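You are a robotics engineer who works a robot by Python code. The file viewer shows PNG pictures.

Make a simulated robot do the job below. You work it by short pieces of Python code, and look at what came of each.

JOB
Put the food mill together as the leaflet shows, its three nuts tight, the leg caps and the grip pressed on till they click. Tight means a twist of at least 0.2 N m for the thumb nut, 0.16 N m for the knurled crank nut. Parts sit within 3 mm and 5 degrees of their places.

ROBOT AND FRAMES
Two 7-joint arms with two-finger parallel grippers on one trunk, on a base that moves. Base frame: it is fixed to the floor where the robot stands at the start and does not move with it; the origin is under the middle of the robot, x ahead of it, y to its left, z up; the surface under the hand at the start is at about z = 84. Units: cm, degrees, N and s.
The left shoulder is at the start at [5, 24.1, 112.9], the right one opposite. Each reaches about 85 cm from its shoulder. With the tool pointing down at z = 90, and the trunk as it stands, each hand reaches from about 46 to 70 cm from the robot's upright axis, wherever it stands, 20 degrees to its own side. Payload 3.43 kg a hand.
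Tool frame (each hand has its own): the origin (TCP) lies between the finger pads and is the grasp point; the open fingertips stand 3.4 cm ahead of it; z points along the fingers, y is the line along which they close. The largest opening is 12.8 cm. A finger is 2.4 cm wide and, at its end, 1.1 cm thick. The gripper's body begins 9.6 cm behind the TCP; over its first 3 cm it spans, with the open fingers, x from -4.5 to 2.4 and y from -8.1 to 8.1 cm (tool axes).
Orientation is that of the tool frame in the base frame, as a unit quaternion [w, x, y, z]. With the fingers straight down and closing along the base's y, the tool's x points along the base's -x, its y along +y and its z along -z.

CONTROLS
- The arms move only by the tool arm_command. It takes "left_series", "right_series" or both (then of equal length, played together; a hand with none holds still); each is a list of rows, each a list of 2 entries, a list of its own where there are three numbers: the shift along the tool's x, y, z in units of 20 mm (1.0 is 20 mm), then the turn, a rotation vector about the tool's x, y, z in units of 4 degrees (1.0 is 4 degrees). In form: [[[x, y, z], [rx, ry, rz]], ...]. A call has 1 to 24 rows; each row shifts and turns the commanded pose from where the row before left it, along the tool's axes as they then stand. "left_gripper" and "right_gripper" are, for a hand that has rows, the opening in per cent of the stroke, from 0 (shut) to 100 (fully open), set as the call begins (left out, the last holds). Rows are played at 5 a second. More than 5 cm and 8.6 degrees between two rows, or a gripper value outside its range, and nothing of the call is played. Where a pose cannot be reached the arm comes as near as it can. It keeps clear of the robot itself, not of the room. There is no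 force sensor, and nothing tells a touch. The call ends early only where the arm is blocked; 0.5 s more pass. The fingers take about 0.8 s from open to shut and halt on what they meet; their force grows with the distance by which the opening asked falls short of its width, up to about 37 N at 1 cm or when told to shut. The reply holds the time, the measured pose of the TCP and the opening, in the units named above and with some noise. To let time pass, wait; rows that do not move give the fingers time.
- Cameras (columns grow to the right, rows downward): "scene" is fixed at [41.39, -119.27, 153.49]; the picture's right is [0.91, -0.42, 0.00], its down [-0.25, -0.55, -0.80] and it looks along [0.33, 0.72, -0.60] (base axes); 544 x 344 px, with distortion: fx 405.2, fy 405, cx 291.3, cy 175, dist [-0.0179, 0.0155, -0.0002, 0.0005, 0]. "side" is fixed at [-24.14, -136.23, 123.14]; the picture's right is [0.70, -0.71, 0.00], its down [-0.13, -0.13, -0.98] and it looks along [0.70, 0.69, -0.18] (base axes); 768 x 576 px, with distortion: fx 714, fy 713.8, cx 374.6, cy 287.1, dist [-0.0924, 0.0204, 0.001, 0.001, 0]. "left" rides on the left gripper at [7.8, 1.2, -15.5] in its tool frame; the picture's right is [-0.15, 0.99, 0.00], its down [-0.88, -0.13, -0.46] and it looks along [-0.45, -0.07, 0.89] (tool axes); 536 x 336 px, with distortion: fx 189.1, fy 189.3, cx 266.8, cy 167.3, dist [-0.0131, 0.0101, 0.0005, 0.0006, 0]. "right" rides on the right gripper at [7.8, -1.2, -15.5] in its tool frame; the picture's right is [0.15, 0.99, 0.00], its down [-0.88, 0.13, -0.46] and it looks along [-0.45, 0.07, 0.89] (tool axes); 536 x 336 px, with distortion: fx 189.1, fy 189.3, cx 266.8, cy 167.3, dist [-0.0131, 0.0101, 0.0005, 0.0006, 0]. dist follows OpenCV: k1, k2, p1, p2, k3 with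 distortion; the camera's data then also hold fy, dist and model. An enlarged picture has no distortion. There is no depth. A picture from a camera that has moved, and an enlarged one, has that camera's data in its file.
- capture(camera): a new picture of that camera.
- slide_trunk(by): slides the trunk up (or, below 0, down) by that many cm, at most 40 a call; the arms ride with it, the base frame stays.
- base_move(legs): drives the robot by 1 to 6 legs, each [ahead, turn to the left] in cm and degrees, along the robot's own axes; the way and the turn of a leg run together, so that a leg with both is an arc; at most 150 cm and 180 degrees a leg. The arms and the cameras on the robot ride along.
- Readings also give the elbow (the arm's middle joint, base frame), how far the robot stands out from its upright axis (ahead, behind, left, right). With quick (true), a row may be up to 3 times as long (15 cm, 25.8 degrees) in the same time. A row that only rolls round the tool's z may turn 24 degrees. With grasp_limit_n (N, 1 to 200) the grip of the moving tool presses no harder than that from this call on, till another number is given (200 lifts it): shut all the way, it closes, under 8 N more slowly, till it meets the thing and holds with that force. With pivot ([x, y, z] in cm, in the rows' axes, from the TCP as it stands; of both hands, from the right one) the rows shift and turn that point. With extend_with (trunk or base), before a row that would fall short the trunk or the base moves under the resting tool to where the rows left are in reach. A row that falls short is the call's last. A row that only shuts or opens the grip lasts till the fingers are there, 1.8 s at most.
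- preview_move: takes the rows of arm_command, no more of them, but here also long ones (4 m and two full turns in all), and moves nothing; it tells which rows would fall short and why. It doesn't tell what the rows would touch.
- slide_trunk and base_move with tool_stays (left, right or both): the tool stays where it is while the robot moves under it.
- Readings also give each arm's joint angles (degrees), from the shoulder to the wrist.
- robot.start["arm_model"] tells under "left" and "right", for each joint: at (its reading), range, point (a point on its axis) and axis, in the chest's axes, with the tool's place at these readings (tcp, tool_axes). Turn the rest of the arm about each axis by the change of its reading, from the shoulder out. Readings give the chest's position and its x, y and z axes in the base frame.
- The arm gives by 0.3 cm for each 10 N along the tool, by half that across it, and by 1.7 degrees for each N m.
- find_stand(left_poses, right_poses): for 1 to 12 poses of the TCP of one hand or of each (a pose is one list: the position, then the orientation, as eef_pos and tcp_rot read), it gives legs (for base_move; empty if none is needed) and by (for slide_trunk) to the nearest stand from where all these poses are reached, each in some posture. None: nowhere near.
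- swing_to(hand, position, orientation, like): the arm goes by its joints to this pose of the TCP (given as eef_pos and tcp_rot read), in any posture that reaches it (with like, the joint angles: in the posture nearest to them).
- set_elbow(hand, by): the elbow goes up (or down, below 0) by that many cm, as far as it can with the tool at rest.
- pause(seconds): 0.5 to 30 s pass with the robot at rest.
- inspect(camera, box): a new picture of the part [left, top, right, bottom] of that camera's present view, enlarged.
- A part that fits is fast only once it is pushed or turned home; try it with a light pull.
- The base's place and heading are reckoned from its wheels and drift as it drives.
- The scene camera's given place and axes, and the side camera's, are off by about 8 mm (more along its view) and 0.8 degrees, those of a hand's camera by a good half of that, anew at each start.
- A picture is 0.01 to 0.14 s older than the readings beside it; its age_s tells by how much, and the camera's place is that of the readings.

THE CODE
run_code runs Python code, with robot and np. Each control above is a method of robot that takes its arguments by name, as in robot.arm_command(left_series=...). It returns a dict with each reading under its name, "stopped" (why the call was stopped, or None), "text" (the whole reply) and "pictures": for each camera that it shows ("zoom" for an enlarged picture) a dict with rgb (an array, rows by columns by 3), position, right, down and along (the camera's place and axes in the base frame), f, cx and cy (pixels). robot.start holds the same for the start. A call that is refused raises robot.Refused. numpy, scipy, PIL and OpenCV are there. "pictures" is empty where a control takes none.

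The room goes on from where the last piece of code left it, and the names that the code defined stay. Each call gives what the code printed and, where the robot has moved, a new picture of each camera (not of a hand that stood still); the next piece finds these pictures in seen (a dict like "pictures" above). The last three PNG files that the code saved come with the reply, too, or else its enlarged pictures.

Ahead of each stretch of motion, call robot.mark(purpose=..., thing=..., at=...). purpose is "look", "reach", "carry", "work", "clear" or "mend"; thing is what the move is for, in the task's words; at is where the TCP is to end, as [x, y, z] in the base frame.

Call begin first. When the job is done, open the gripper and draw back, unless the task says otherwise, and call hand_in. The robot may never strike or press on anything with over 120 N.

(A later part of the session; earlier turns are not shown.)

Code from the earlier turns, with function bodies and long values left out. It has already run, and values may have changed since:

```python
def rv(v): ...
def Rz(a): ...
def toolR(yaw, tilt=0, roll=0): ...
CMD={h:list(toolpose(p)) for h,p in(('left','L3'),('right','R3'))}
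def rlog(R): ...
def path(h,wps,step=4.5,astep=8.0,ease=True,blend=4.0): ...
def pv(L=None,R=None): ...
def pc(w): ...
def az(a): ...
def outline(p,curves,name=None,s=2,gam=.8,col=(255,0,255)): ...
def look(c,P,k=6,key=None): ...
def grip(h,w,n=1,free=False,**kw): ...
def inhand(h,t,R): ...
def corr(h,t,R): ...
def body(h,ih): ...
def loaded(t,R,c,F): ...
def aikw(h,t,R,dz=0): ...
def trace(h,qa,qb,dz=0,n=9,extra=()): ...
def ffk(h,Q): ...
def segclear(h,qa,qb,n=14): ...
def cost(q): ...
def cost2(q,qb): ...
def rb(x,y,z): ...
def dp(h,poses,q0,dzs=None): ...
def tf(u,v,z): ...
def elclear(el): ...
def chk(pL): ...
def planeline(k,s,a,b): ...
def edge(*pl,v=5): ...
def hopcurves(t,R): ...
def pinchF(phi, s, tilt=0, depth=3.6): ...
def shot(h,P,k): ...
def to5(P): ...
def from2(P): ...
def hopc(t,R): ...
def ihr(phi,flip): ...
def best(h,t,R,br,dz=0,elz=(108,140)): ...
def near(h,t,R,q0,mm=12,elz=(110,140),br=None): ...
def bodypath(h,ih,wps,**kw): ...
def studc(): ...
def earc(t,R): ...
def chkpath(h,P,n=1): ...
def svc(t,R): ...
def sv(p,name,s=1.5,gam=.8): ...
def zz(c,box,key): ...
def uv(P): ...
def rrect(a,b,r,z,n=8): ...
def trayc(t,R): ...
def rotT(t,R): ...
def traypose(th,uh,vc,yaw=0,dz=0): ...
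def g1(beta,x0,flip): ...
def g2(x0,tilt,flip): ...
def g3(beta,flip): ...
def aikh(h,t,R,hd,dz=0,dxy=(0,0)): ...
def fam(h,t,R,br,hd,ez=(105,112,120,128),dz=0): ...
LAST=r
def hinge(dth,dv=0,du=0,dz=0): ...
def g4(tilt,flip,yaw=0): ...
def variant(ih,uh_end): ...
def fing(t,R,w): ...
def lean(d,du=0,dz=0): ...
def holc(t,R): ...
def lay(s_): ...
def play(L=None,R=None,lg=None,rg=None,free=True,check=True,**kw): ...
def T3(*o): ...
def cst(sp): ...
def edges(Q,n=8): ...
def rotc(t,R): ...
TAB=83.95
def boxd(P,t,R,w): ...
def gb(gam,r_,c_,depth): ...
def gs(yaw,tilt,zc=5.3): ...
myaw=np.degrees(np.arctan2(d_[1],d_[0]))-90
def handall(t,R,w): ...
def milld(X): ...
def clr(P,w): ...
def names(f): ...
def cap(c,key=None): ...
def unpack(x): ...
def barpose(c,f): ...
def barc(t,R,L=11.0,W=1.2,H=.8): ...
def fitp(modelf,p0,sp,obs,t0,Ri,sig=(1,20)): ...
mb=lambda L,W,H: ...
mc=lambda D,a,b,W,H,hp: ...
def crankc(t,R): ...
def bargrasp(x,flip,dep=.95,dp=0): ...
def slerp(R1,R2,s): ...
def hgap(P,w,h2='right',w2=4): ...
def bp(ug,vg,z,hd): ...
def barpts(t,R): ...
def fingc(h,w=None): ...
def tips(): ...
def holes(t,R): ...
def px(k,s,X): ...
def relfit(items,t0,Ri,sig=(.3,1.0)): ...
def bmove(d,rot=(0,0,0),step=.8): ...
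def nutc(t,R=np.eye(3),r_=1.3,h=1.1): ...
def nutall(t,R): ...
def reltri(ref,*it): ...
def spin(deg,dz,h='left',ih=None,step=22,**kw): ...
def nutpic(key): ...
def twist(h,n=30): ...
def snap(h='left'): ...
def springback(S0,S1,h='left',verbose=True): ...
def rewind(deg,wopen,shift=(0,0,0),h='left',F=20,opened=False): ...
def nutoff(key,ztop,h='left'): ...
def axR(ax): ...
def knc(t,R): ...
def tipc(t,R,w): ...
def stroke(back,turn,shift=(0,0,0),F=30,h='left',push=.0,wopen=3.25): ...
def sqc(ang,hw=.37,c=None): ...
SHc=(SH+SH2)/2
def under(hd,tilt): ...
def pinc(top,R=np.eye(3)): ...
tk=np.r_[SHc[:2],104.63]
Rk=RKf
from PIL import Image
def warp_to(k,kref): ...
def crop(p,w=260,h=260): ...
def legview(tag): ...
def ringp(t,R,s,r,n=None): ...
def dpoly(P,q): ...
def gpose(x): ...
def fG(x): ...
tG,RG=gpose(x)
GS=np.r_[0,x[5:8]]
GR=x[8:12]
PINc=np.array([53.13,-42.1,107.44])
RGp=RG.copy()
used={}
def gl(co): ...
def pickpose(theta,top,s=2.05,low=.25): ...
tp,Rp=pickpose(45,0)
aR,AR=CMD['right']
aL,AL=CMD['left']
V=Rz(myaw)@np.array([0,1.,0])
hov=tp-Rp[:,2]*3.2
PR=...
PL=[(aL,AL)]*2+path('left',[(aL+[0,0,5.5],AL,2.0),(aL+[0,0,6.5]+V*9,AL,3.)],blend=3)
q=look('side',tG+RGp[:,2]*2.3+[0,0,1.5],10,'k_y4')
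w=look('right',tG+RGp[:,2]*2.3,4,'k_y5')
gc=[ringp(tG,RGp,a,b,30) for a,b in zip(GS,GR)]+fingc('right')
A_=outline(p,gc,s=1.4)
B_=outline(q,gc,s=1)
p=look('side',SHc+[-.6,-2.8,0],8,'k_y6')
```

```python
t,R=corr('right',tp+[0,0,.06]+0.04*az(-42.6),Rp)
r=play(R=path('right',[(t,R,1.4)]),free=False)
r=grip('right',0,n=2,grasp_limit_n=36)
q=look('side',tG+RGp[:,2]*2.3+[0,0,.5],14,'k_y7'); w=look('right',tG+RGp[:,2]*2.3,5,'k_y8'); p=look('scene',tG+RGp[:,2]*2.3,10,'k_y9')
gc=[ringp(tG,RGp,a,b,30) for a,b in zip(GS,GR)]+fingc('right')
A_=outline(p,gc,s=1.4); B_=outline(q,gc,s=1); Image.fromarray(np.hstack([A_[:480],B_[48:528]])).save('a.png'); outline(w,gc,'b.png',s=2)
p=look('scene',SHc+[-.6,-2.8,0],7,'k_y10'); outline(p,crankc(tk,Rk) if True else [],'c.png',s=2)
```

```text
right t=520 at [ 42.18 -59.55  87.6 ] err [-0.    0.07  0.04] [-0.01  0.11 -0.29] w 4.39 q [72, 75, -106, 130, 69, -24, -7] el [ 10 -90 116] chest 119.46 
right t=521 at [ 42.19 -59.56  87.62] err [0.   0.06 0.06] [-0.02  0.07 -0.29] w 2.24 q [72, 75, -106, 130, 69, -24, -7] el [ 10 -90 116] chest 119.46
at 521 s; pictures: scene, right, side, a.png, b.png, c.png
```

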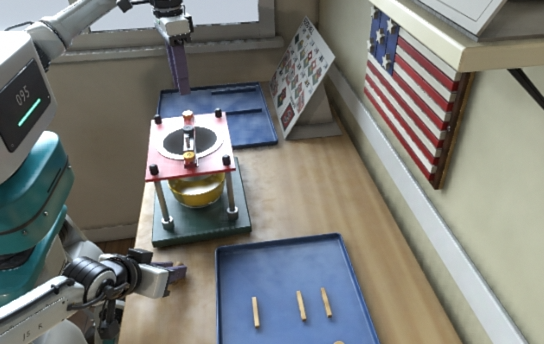

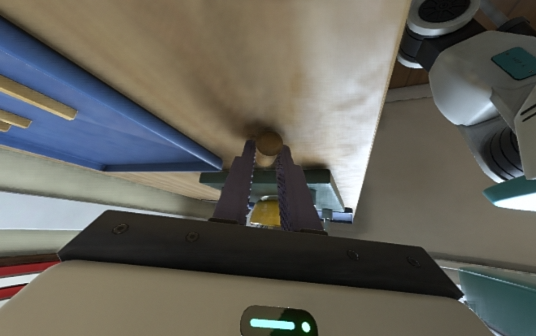

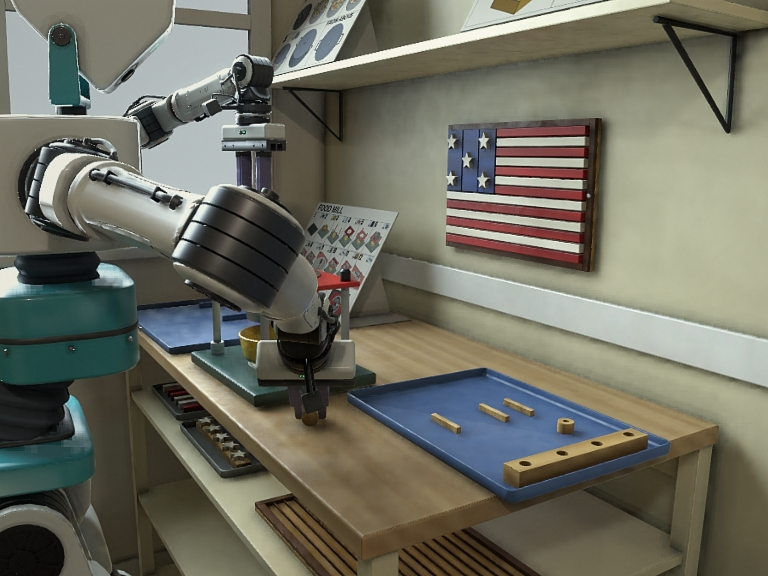

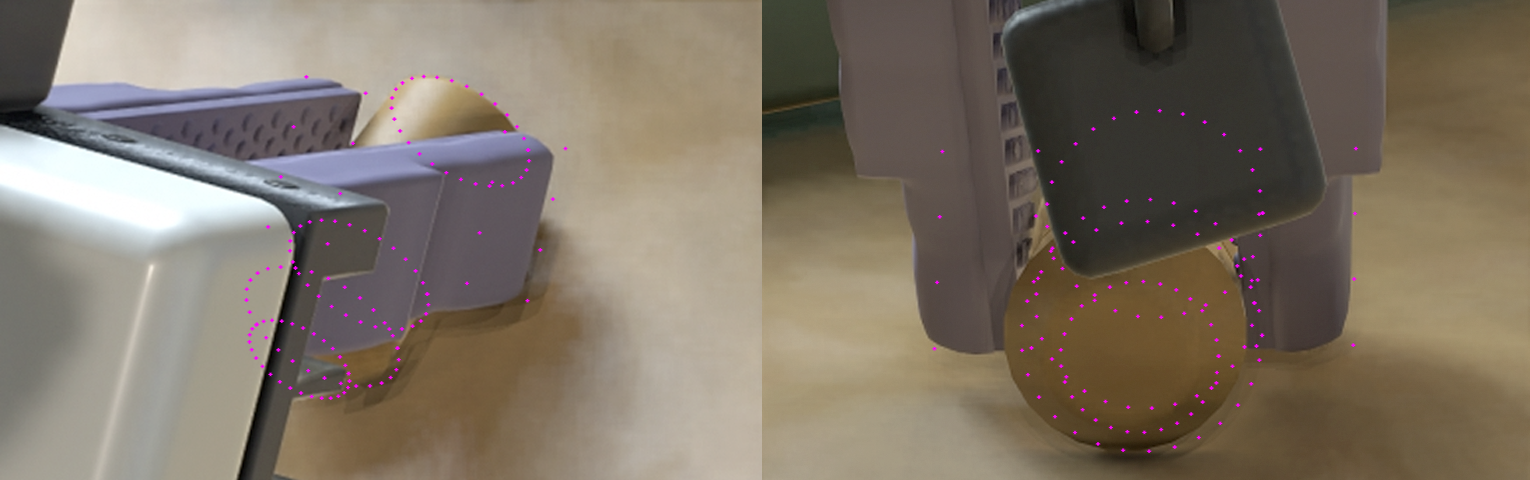

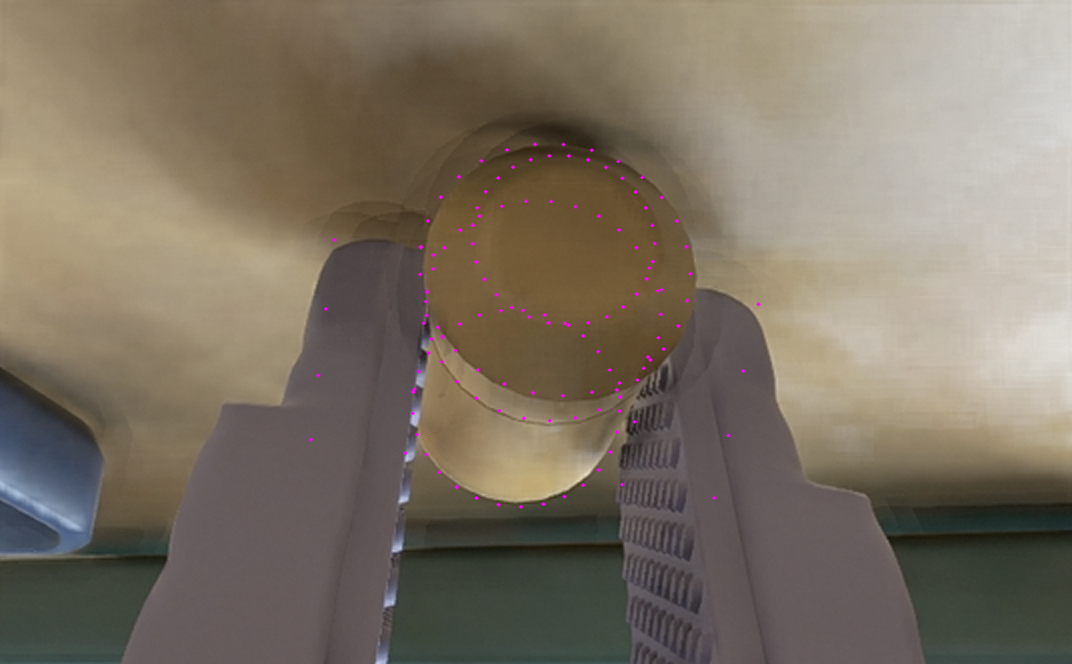

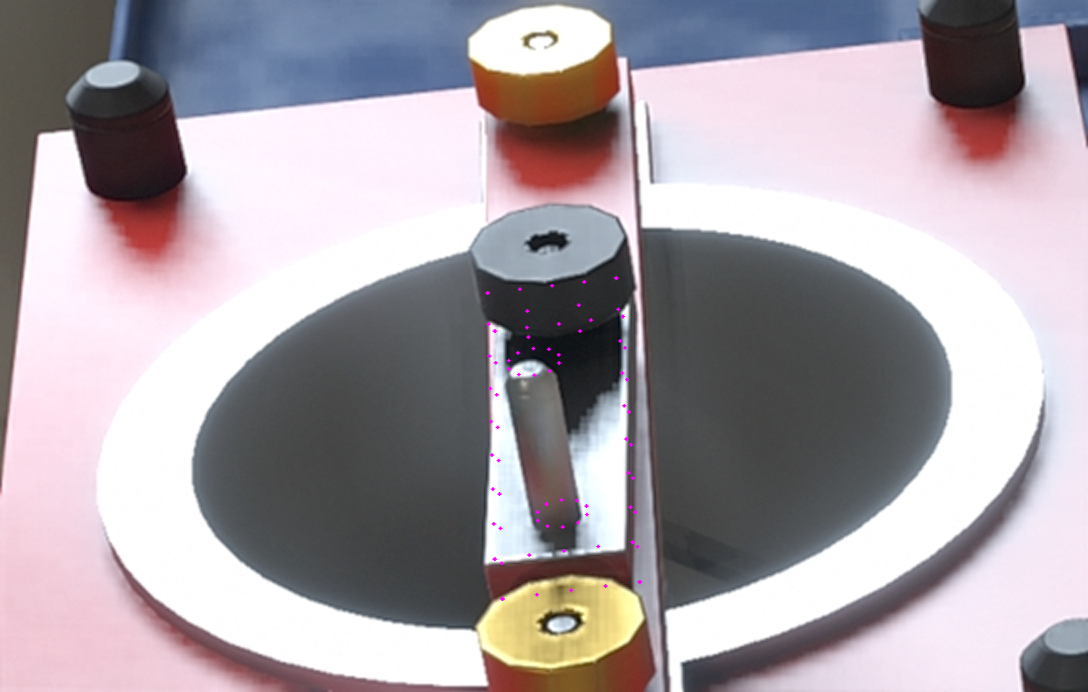

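```python
ihG=list(inhand('right',tG,RGp)); print(ihG[0],ihG[1][:,2])
ihG[0][1]=0; ax=ihG[1][:,2].copy(); ax[1]=0; ax/=np.linalg.norm(ax); ihG[1]=np.c_[[0,1.,0],np.cross(ax,[0,1.,0]),ax]
tilt=np.degrees(np.arccos(-ax[2])); print('tilt',tilt)
HD=32
Rq=under(HD,tilt); print((Rq@ihG[1])[:,2])
PINt=tk+Rk@np.array([5.9,0,2.75])
tq=PINt+[0,0,.9]-Rq@ihG[0]; print(PINt,tq)
a,A=CMD['right']
def Rm(f): return toolR(47.4+(HD-47.4)*f,45+(tilt-45)*f)@rv([0,0,np.pi*f])
PR=path('right',[(a+[-.3,-.3,4],A,2.5),(np.array([41.5,-60.5,99.]),Rm(.25)),(np.array([43.5,-57.,110.]),Rm(.6)),(tq+[-2,-2,4.],Rm(.97)),(tq,Rm(1),2.)],blend=4,astep=8.4)
clr(PR,2.3); chkpath('right',PR,3); pv(R=PR); print(hgap(PR,2.3,'left',3.7))
print([milld(ringp(t+R@ihG[0],R@ihG[1],2.3,1.3,8)).min().round(1) for t,R in PR])
```

```text
[-0.83 -0.04  4.31] [ 0.69 -0.01 -0.72]
tilt 43.83946752400183
[-0.  0.  1.]
[ 53.18 -42.11 107.38] [ 51.15 -43.37 111.96]
mill gap [6.8, 8.1, 9.2, 9.9, 10.2, 10.4, 10.0, 9.5, 8.9, 8.2, 7.8, 7.6, 7.8, 8.2, 8.3, 7.8, 6.9, 6.1, 5.7, 5.8, 5.8, 6.4, 7.3, 7.4, 6.2, 4.6, 4.0] low 85.6
[ 42.1 -59.7  88.9] low 85.6 ([77, 76, -109, 132, 72, -25, -9], array([  9., -90., 117.]))
[ 41.7 -60.2  94.7] low 89.8 ([75, 82, -94, 138, 81, -34, 10], array([  6., -90., 118.]))
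[ 41.7 -60.2  98.6] low 92.0 ([92, 83, -103, 141, 85, -38, 37], array([  6., -90., 119.]))
[ 42.1 -59.4 102.5] low 94.9 ([104, 82, -106, 143, 88, -42, 67], array([  7., -90., 121.]))
[ 42.9 -58.1 106.5] low 98.8 ([110, 78, -101, 143, 91, -47, 99], array([  9., -90., 122.]))
[ 43.9 -56.1 109.9] low 102.3 ([110, 71, -92, 142, 92, -53, 132], array([ 12., -89., 124.]))
[ 45.7 -52.5 112.3] low 105.5 ([116, 60, -93, 140, 90, -53, 168], array([ 17., -88., 127.]))
[ 47.6 -48.5 114.4] low 109.1 ([119, 48, -92, 135, 88, -55, -158], array([ 22., -85., 130.]))
[ 50.  -44.5 114.2] low 110.7 ([118, 37, -92, 130, 83, -57, -130], array([ 27., -82., 132.]))
[ 51.2 -43.4 112. ] low 108.7 ([113, 33, -92, 129, 77, -58, -124], array([ 29., -81., 130.]))
27 rows: right hand would fall short: row 19, 20, 21, 22, 23, 24 (row 19: joint 6, 7 at its end (1 is at the shoulder); short by 0.6 cm and 3.0 degrees; another posture of the arm reaches the last pose; with extend_with the robot looks for a place from which the rows are in reach)
[36.0, 34.9, 33.8, 33.1, 32.1, 31.0, 30.1, 29.4, 28.8, 28.4, 27.8, 26.8, 25.8, 25.1, 24.4, 23.8, 22.6, 21.2, 19.8, 18.3, 16.4, 14.9, 13.5, 12.2, 10.6, 9.6, 9.2]
[9.0, 9.7, 10.2, 10.7, 11.4, 12.1, 11.9, 11.1, 10.4, 9.6, 8.9, 8.4, 8.2, 8.1, 7.9, 7.5, 7.2, 7.1, 7.0, 7.3, 7.9, 8.3, 8.9, 9.2, 8.1, 6.6, 6.0]
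at 521 s; pictures: scene, side
```

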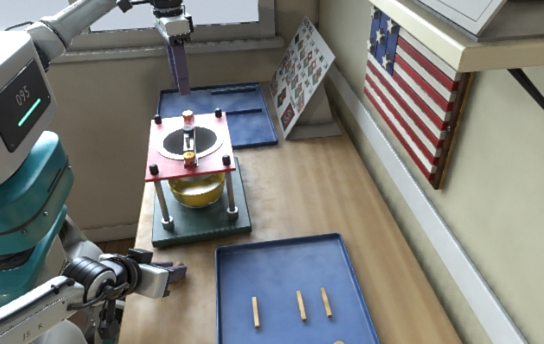

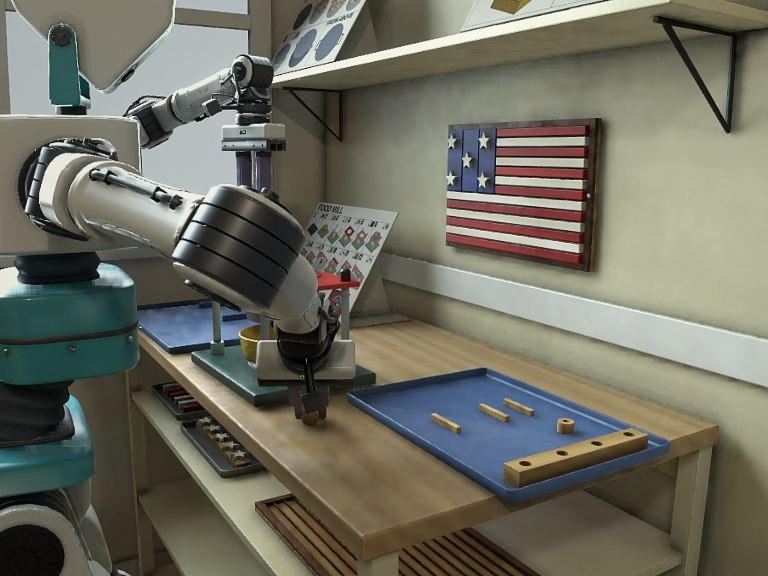

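```python
def Rm(f): return toolR(47.4+(HD-47.4)*f,45+(tilt-45)*f)@rv([0,0,-np.pi*f])
PR=path('right',[(a+[.3,0,4],A,2.5),(np.array([44.5,-59.5,99.]),Rm(.27)),(np.array([47.,-56.,110.]),Rm(.62)),(tq+[-1,-2.5,3.5],Rm(.96)),(tq,Rm(1),2.)],blend=4,astep=8.4)
clr(PR,2.3); chkpath('right',PR,3); pv(R=PR); print(hgap(PR,2.3,'left',3.7))
print([milld(ringp(t+R@ihG[0],R@ihG[1],2.3,1.3,8)).min().round(1) for t,R in PR])
```

```text
mill gap [6.7, 7.7, 8.5, 9.3, 10.0, 10.1, 9.4, 8.4, 7.6, 6.8, 6.4, 6.3, 6.5, 6.7, 6.9, 7.0, 6.7, 6.5, 6.4, 6.4, 6.7, 5.9, 4.6, 4.0] low 85.6
[ 42.3 -59.6  88.9] low 85.6 ([77, 76, -108, 132, 72, -25, -8], array([ 10., -90., 117.]))
[ 43.4 -59.6  94.9] low 89.7 ([76, 78, -93, 136, 79, -36, -27], array([  9., -90., 117.]))
[ 44.4 -59.3  98.9] low 92.1 ([87, 76, -96, 137, 83, -40, -47], array([ 10., -90., 119.]))
[ 45.5 -58.1 103.3] low 95.6 ([96, 73, -94, 138, 86, -46, -64], array([ 11., -90., 120.]))
[ 46.5 -56.6 107.8] low 100.0 ([103, 68, -91, 137, 89, -51, -82], array([ 14., -89., 122.]))
[ 47.7 -53.7 111.2] low 104.0 ([105, 59, -85, 135, 89, -57, -97], array([ 18., -88., 124.]))
[ 49.  -49.5 113.5] low 107.8 ([111, 48, -86, 132, 87, -59, -111], array([ 23., -86., 127.]))
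[ 50.5 -45.  114.2] low 110.5 ([112, 37, -87, 129, 82, -61, -124], array([ 27., -82., 129.]))
[ 51.2 -43.4 112. ] low 108.7 ([113, 33, -92, 129, 77, -58, -124], array([ 29., -81., 130.]))
24 rows: every row is in reach
[35.8, 34.7, 34.0, 33.3, 32.2, 31.1, 29.3, 27.7, 26.1, 24.6, 23.4, 22.5, 21.8, 21.2, 20.2, 18.6, 17.0, 15.7, 14.6, 13.8, 12.4, 10.8, 9.6, 9.2]
[8.9, 9.4, 10.0, 10.6, 11.3, 12.1, 11.4, 10.6, 9.8, 9.1, 8.6, 8.3, 8.2, 8.1, 8.1, 8.1, 7.7, 7.4, 7.5, 7.9, 8.5, 7.9, 6.6, 6.0]
at 521 s; pictures: scene, side
```

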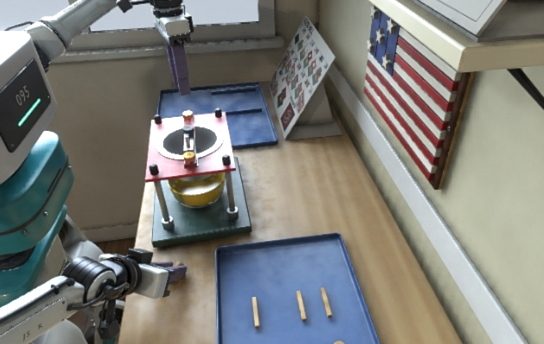

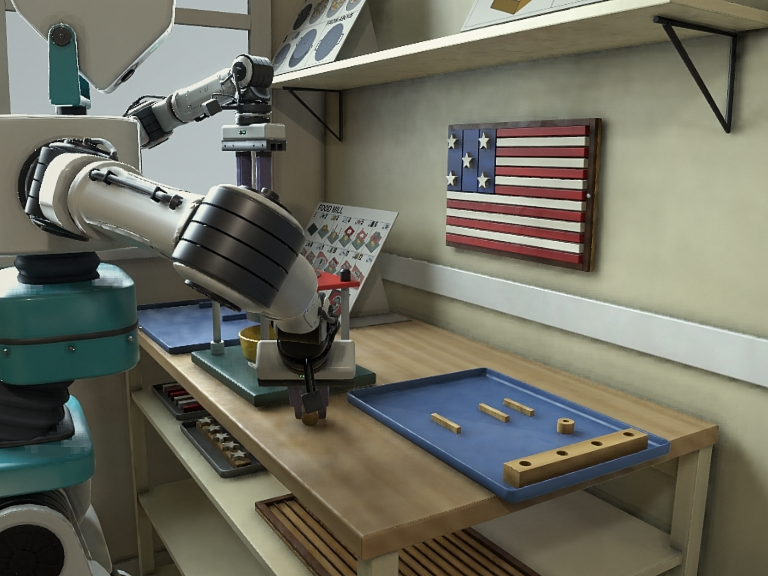

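```python
look('scene',PINt-[0,0,1.3],14,'k_z0'); look('left',PINt-[0,0,1.3],6,'k_z1')
robot.mark(purpose='carry',thing='wooden grip',at=[float(x) for x in tq-[0,0,3.3]])
r=play(R=PR)
def gview(tag):
    t,R=body('right',ihG); gc=[ringp(t,R,a,b,24) for a,b in zip(GS,GR)]+pinc(PINt)
    p=look('side',PINt+[0,0,1.2],11,tag+'s'); q=look('scene',PINt+[0,0,1.2],6,tag+'c'); w=look('left',PINt+[0,0,1.2],6,tag+'l')
    outline(p,gc,'a.png',s=1.5); outline(q,gc,'b.png',s=2); outline(w,gc,'c.png',s=2); print(t,R[:,2])
gview('k_z2')
```

```text
right t=526 at [ 51.11 -43.32 111.79] err [-0.04  0.06 -0.17] [ 0.14 -0.1   0.11] w 2.24 q [110, 33, -90, 129, 74, -60, -124] el [ 29 -81 129] chest 119.87 
[ 53.14 -42.04 108.12] [-0. -0.  1.]
at 526 s; pictures: scene, right, side, a.png, b.png, c.png
```

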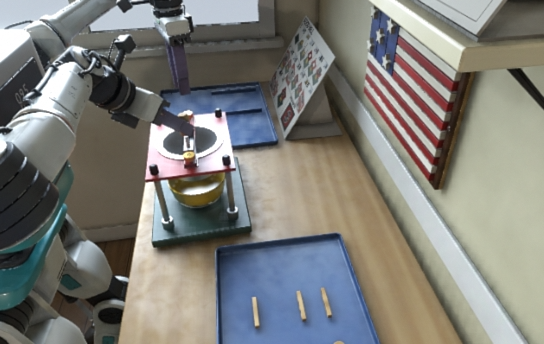

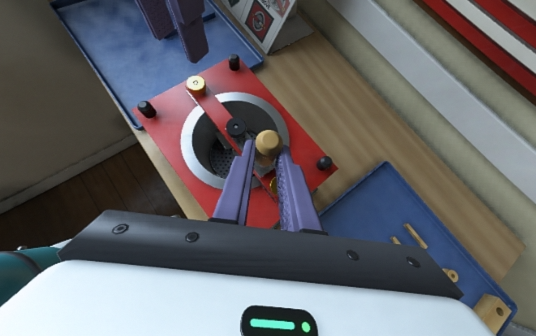

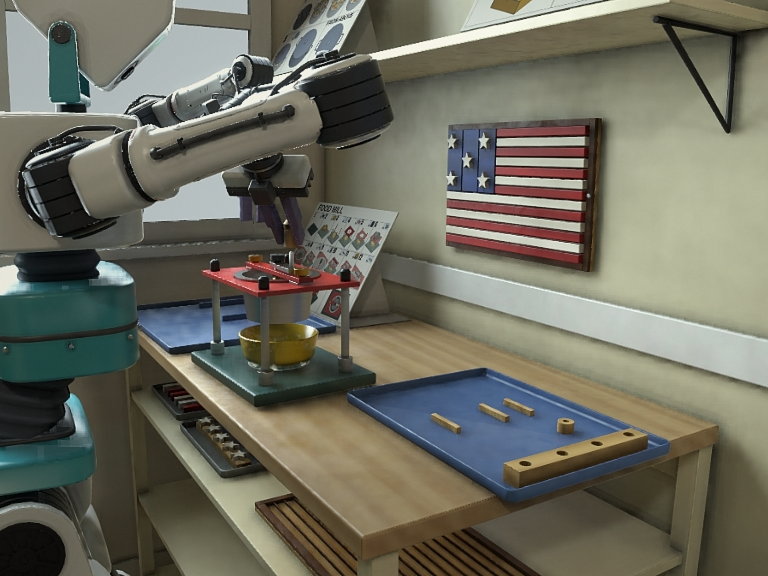

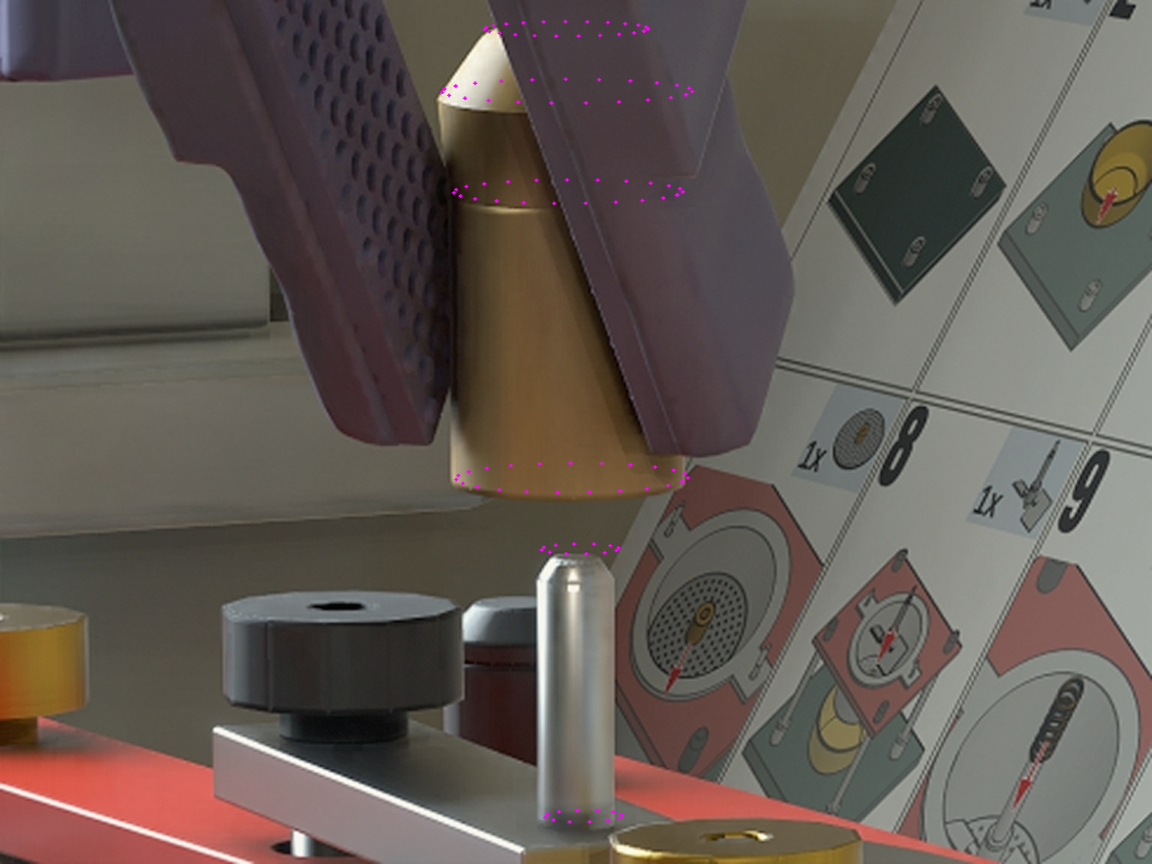

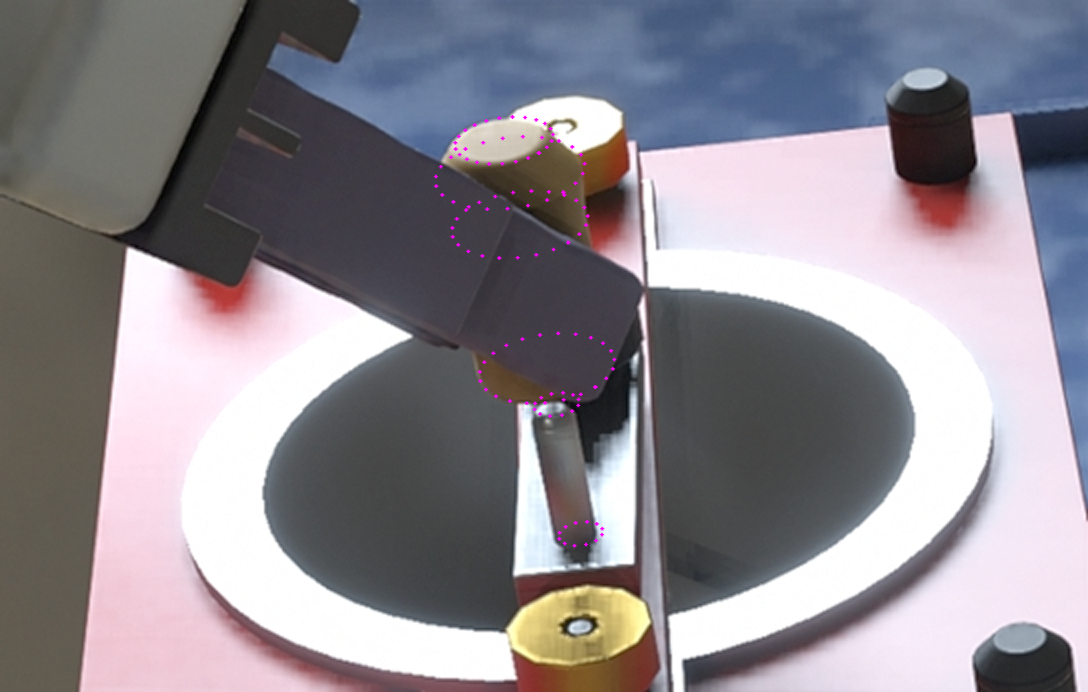

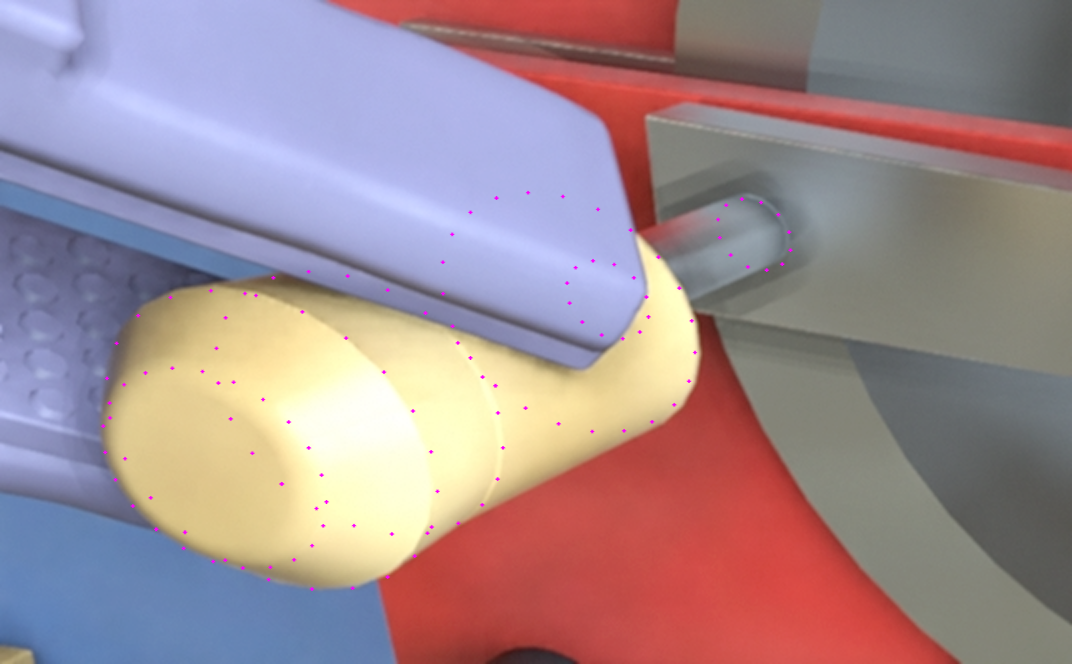

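```python
a,A=CMD['right']
b=a+np.array([0.02,-0.07,0])
r=play(R=[(b-[0,0,.4],A),(b-[0,0,.9],A),(b-[0,0,1.5],A),(b-[0,0,2.2],A)],free=False)
gview('k_z3')
```

```text
right t=528 at [ 51.23 -43.46 109.69] err [ 0.07 -0.03 -0.01] [ 0.12 -0.09  0.06] w 2.24 q [107, 34, -92, 130, 70, -59, -122] el [ 29 -81 128] chest 119.87 
[ 53.26 -42.17 106.02] [-0. -0.  1.]
at 528 s; pictures: scene, right, side, a.png, b.png, c.png
```

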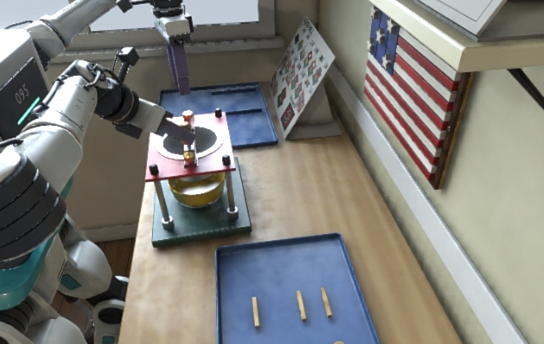

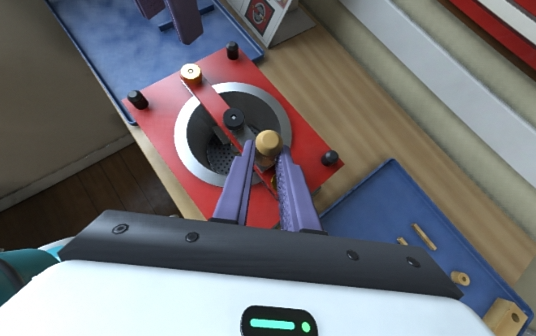

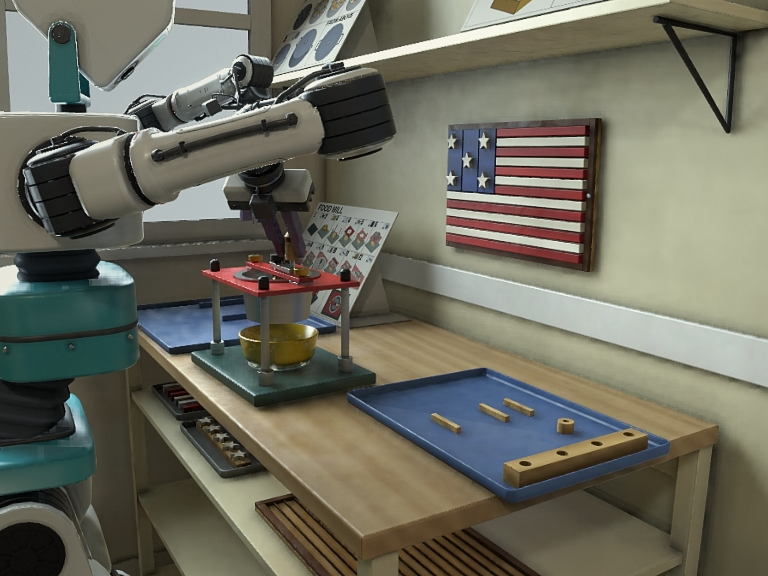

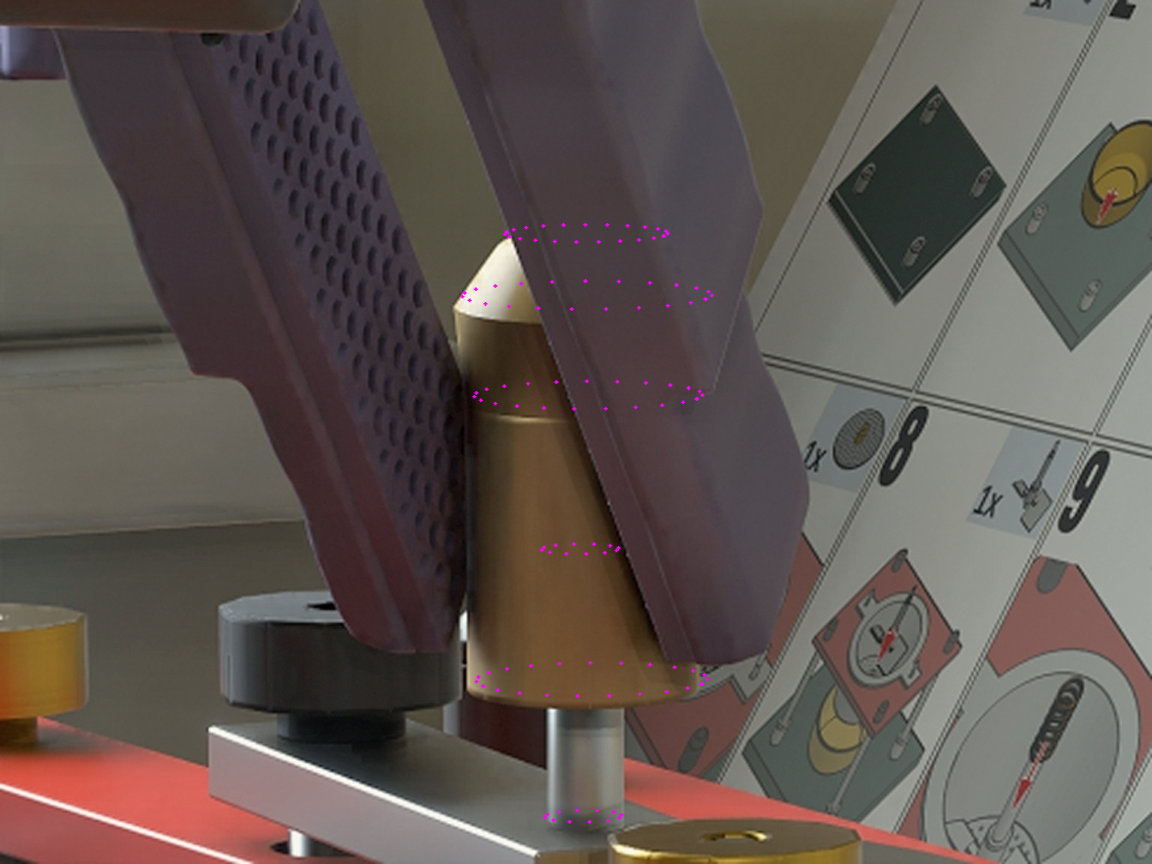

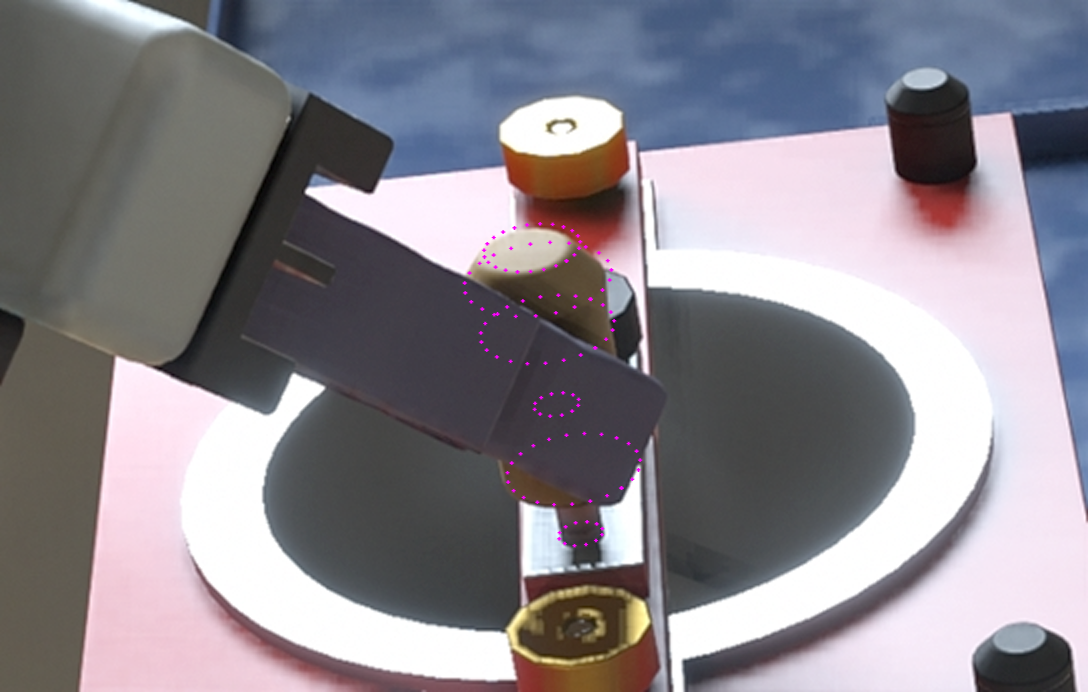

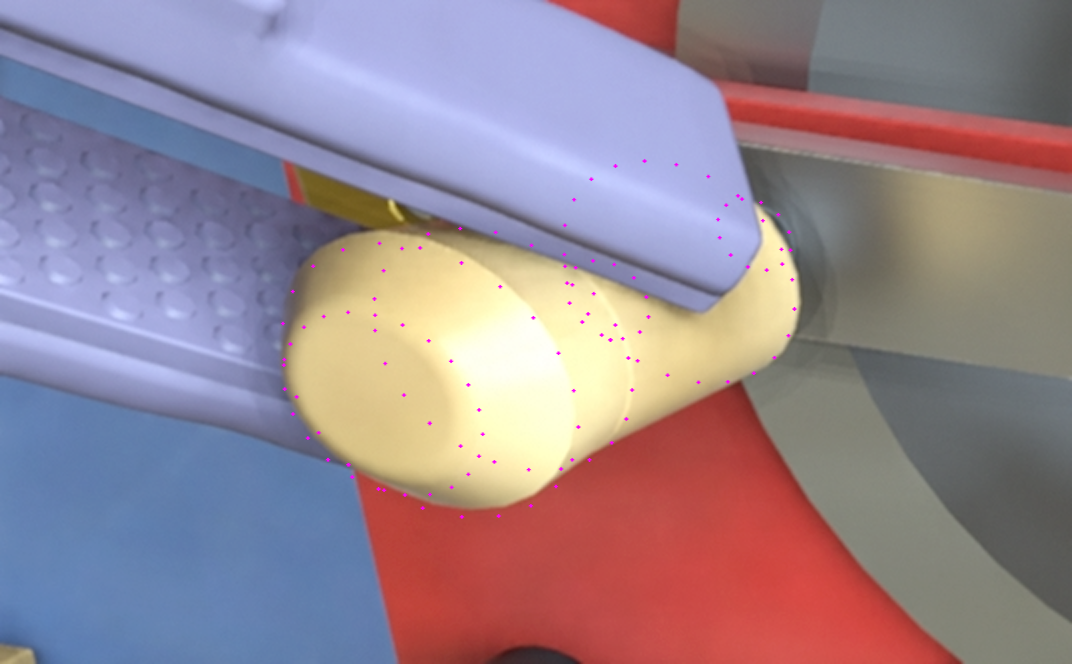

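```python
a,A=CMD['right']
cG=ihG[0]+ihG[1][:,2]*2.0
b=a+np.array([-0.04,0.02,-1.2])
t,R=loaded(b,A,cG,[0,0,-12])
print(t-b,np.degrees(rlog(R@A.T)))
robot.mark(purpose='work',thing='wooden grip',at=[float(x) for x in b])
r=play(R=[(a+(b-a)*.45,A),(a+(b-a)*.85,A),(t,R)],free=False)
def gside(key,name='a.png'):
    p=look('side',PINt-[0,0,1.6],14,key); outline(p,[],name,s=1.5); return p
gside('k_z4'); outline(look('right',body('right',ihG)[0]+[0,0,2],5,'k_z5'),[ringp(*body('right',ihG),a_,b_,24) for a_,b_ in zip(GS,GR)],'b.png',s=1.5)
```

```text
[ 0.08  0.05 -0.27] [-0.26  0.41  0.  ]
right t=529 at [ 51.13 -43.38 108.34] err [-0.06 -0.03  0.12] [0.13 0.12 0.11] w 2.24 q [106, 33, -93, 130, 68, -59, -121] el [ 30 -81 127] chest 119.87
at 529 s; pictures: scene, right, side, a.png, b.png
```

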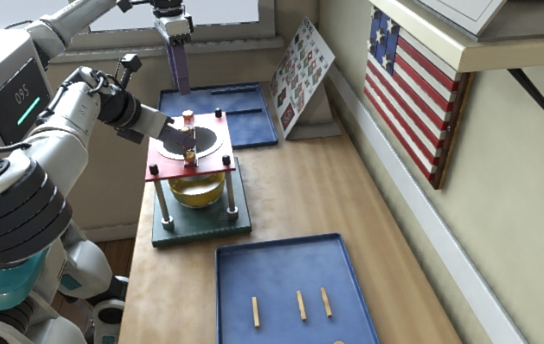

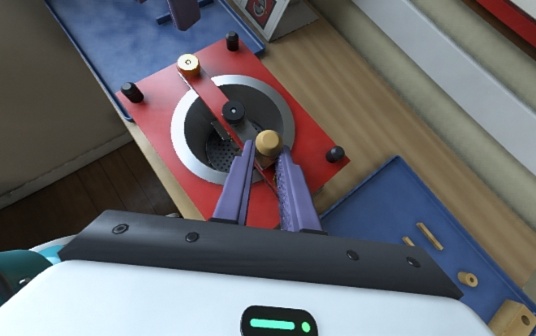

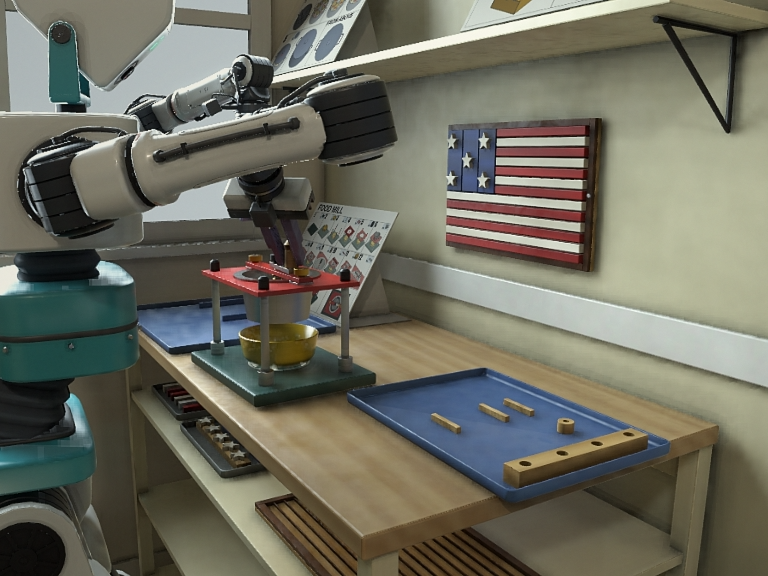

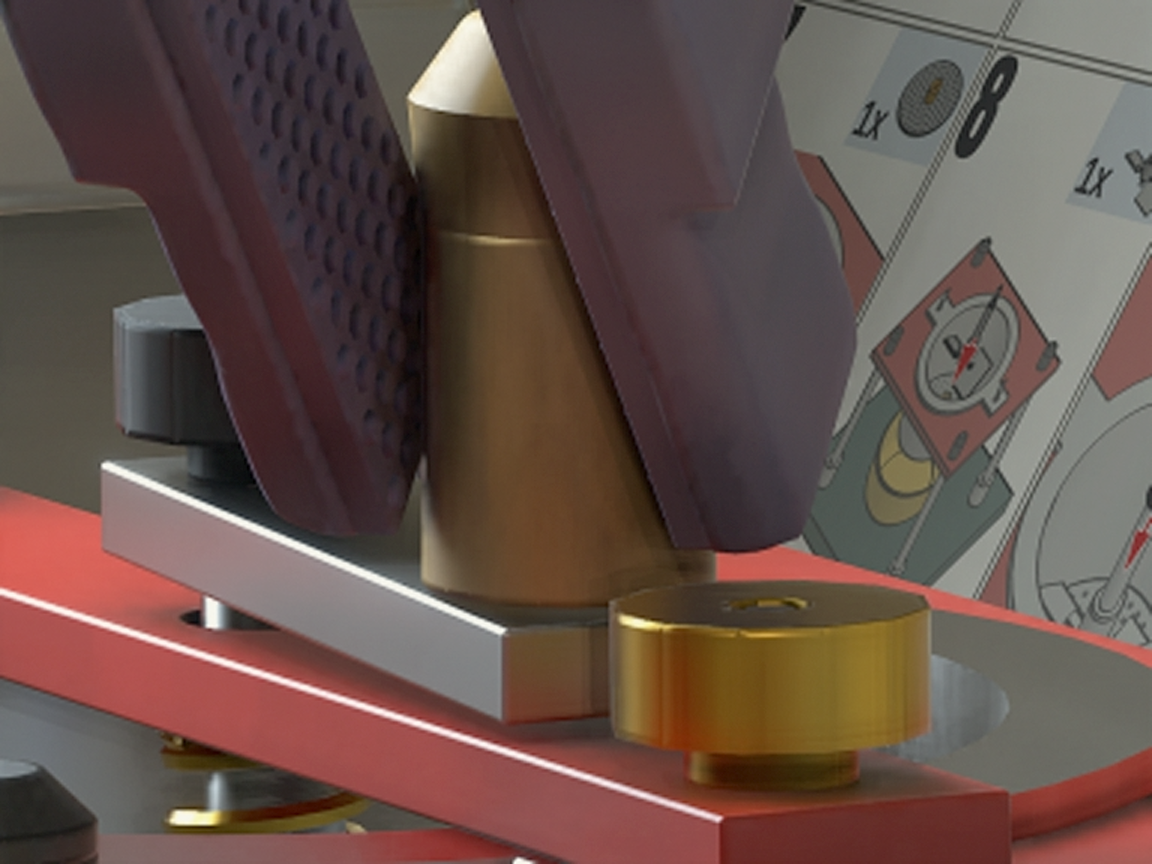

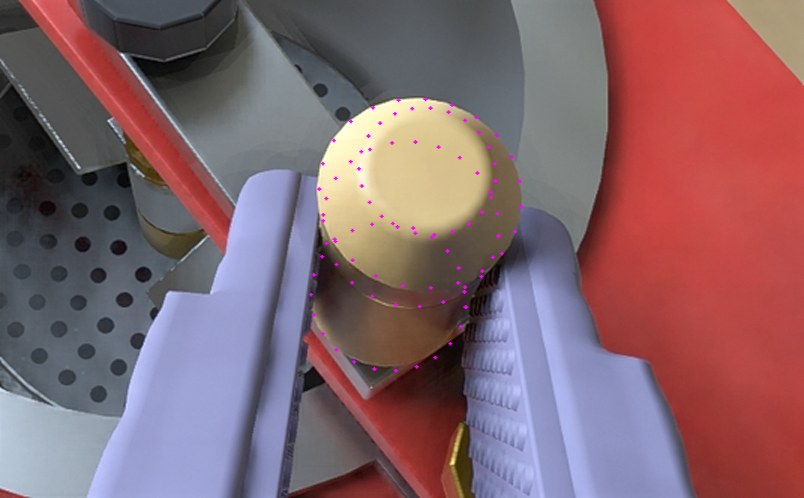

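```python
bs=b+np.array([0.02,0,-0.33]); A0=A
t1,R1=loaded(bs,A0,cG,[0,0,-12]); t,R=loaded(bs,A0,cG,[0,0,-25])
r=play(R=[(t1,R1),(t,R)],free=False)
gside('k_z6'); outline(look('right',body('right',ihG)[0]+[0,0,2],5,'k_z7'),[ringp(*body('right',ihG),a_,b_,24) for a_,b_ in zip(GS,GR)],'b.png',s=1.5)
```

```text
right t=530 at [ 51.29 -43.29 108.03] err [0.   0.01 0.43] [ 0.76 -0.43 -0.01] w 2.24 q [105, 33, -93, 130, 67, -58, -121] el [ 30 -81 127] chest 119.88
at 529 s; pictures: scene, side, a.png, b.png
```

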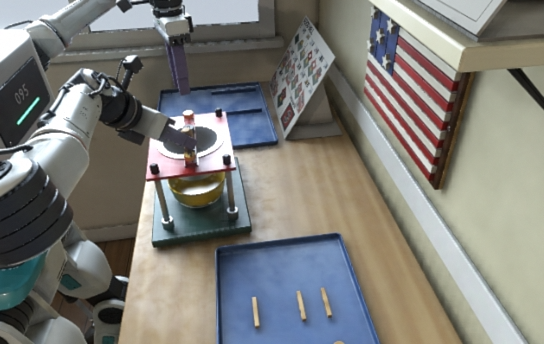

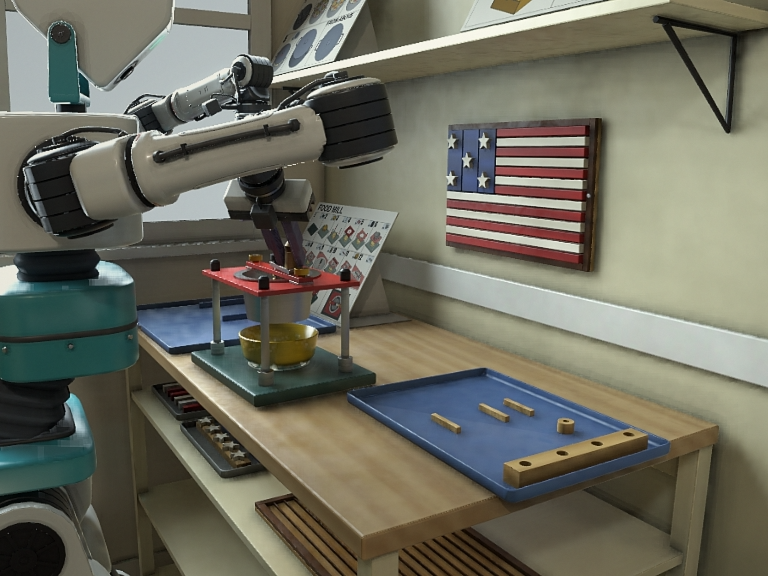

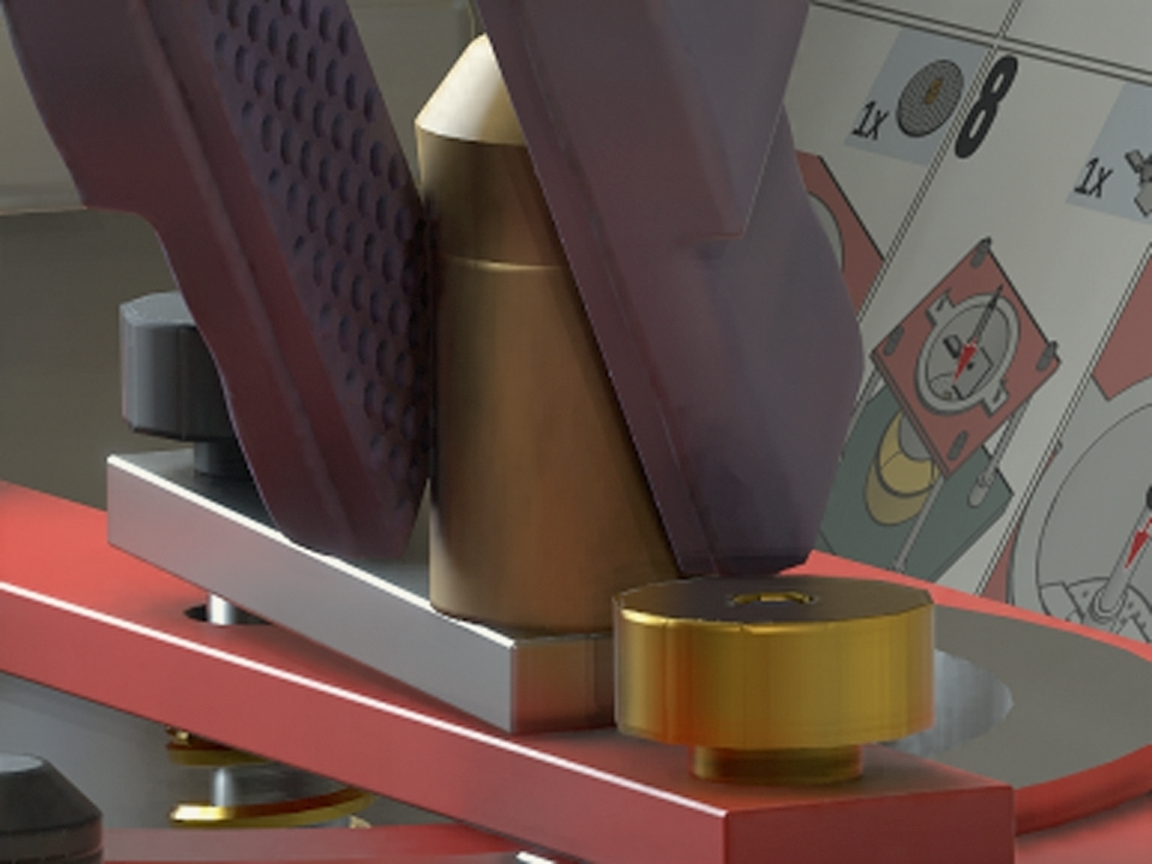

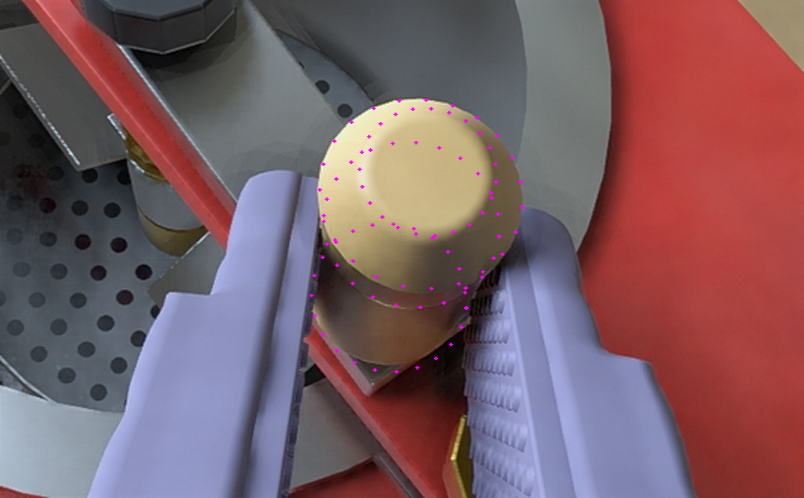

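```python
bs2=bs+np.array([-0.08,-0.05,-0.18])
t,R=loaded(bs2,A0,cG,[0,0,-35])
print(t-CMD['right'][0])
r=play(R=[(t,R)],free=False)
gside('k_z8'); outline(look('right',body('right',ihG)[0]+[0,0,2],5,'k_z9'),[ringp(*body('right',ihG),a_,b_,24) for a_,b_ in zip(GS,GR)],'b.png',s=1.5)
```

```text
[-0.02 -0.01 -0.41]
right t=530 at [ 51.24 -43.3  108.  ] err [-0.04  0.01  0.82] [ 1.13 -1.2   0.21] w 2.24 q [105, 33, -93, 131, 66, -58, -121] el [ 30 -81 127] chest 119.85
at 530 s; pictures: scene, side, a.png, b.png
```

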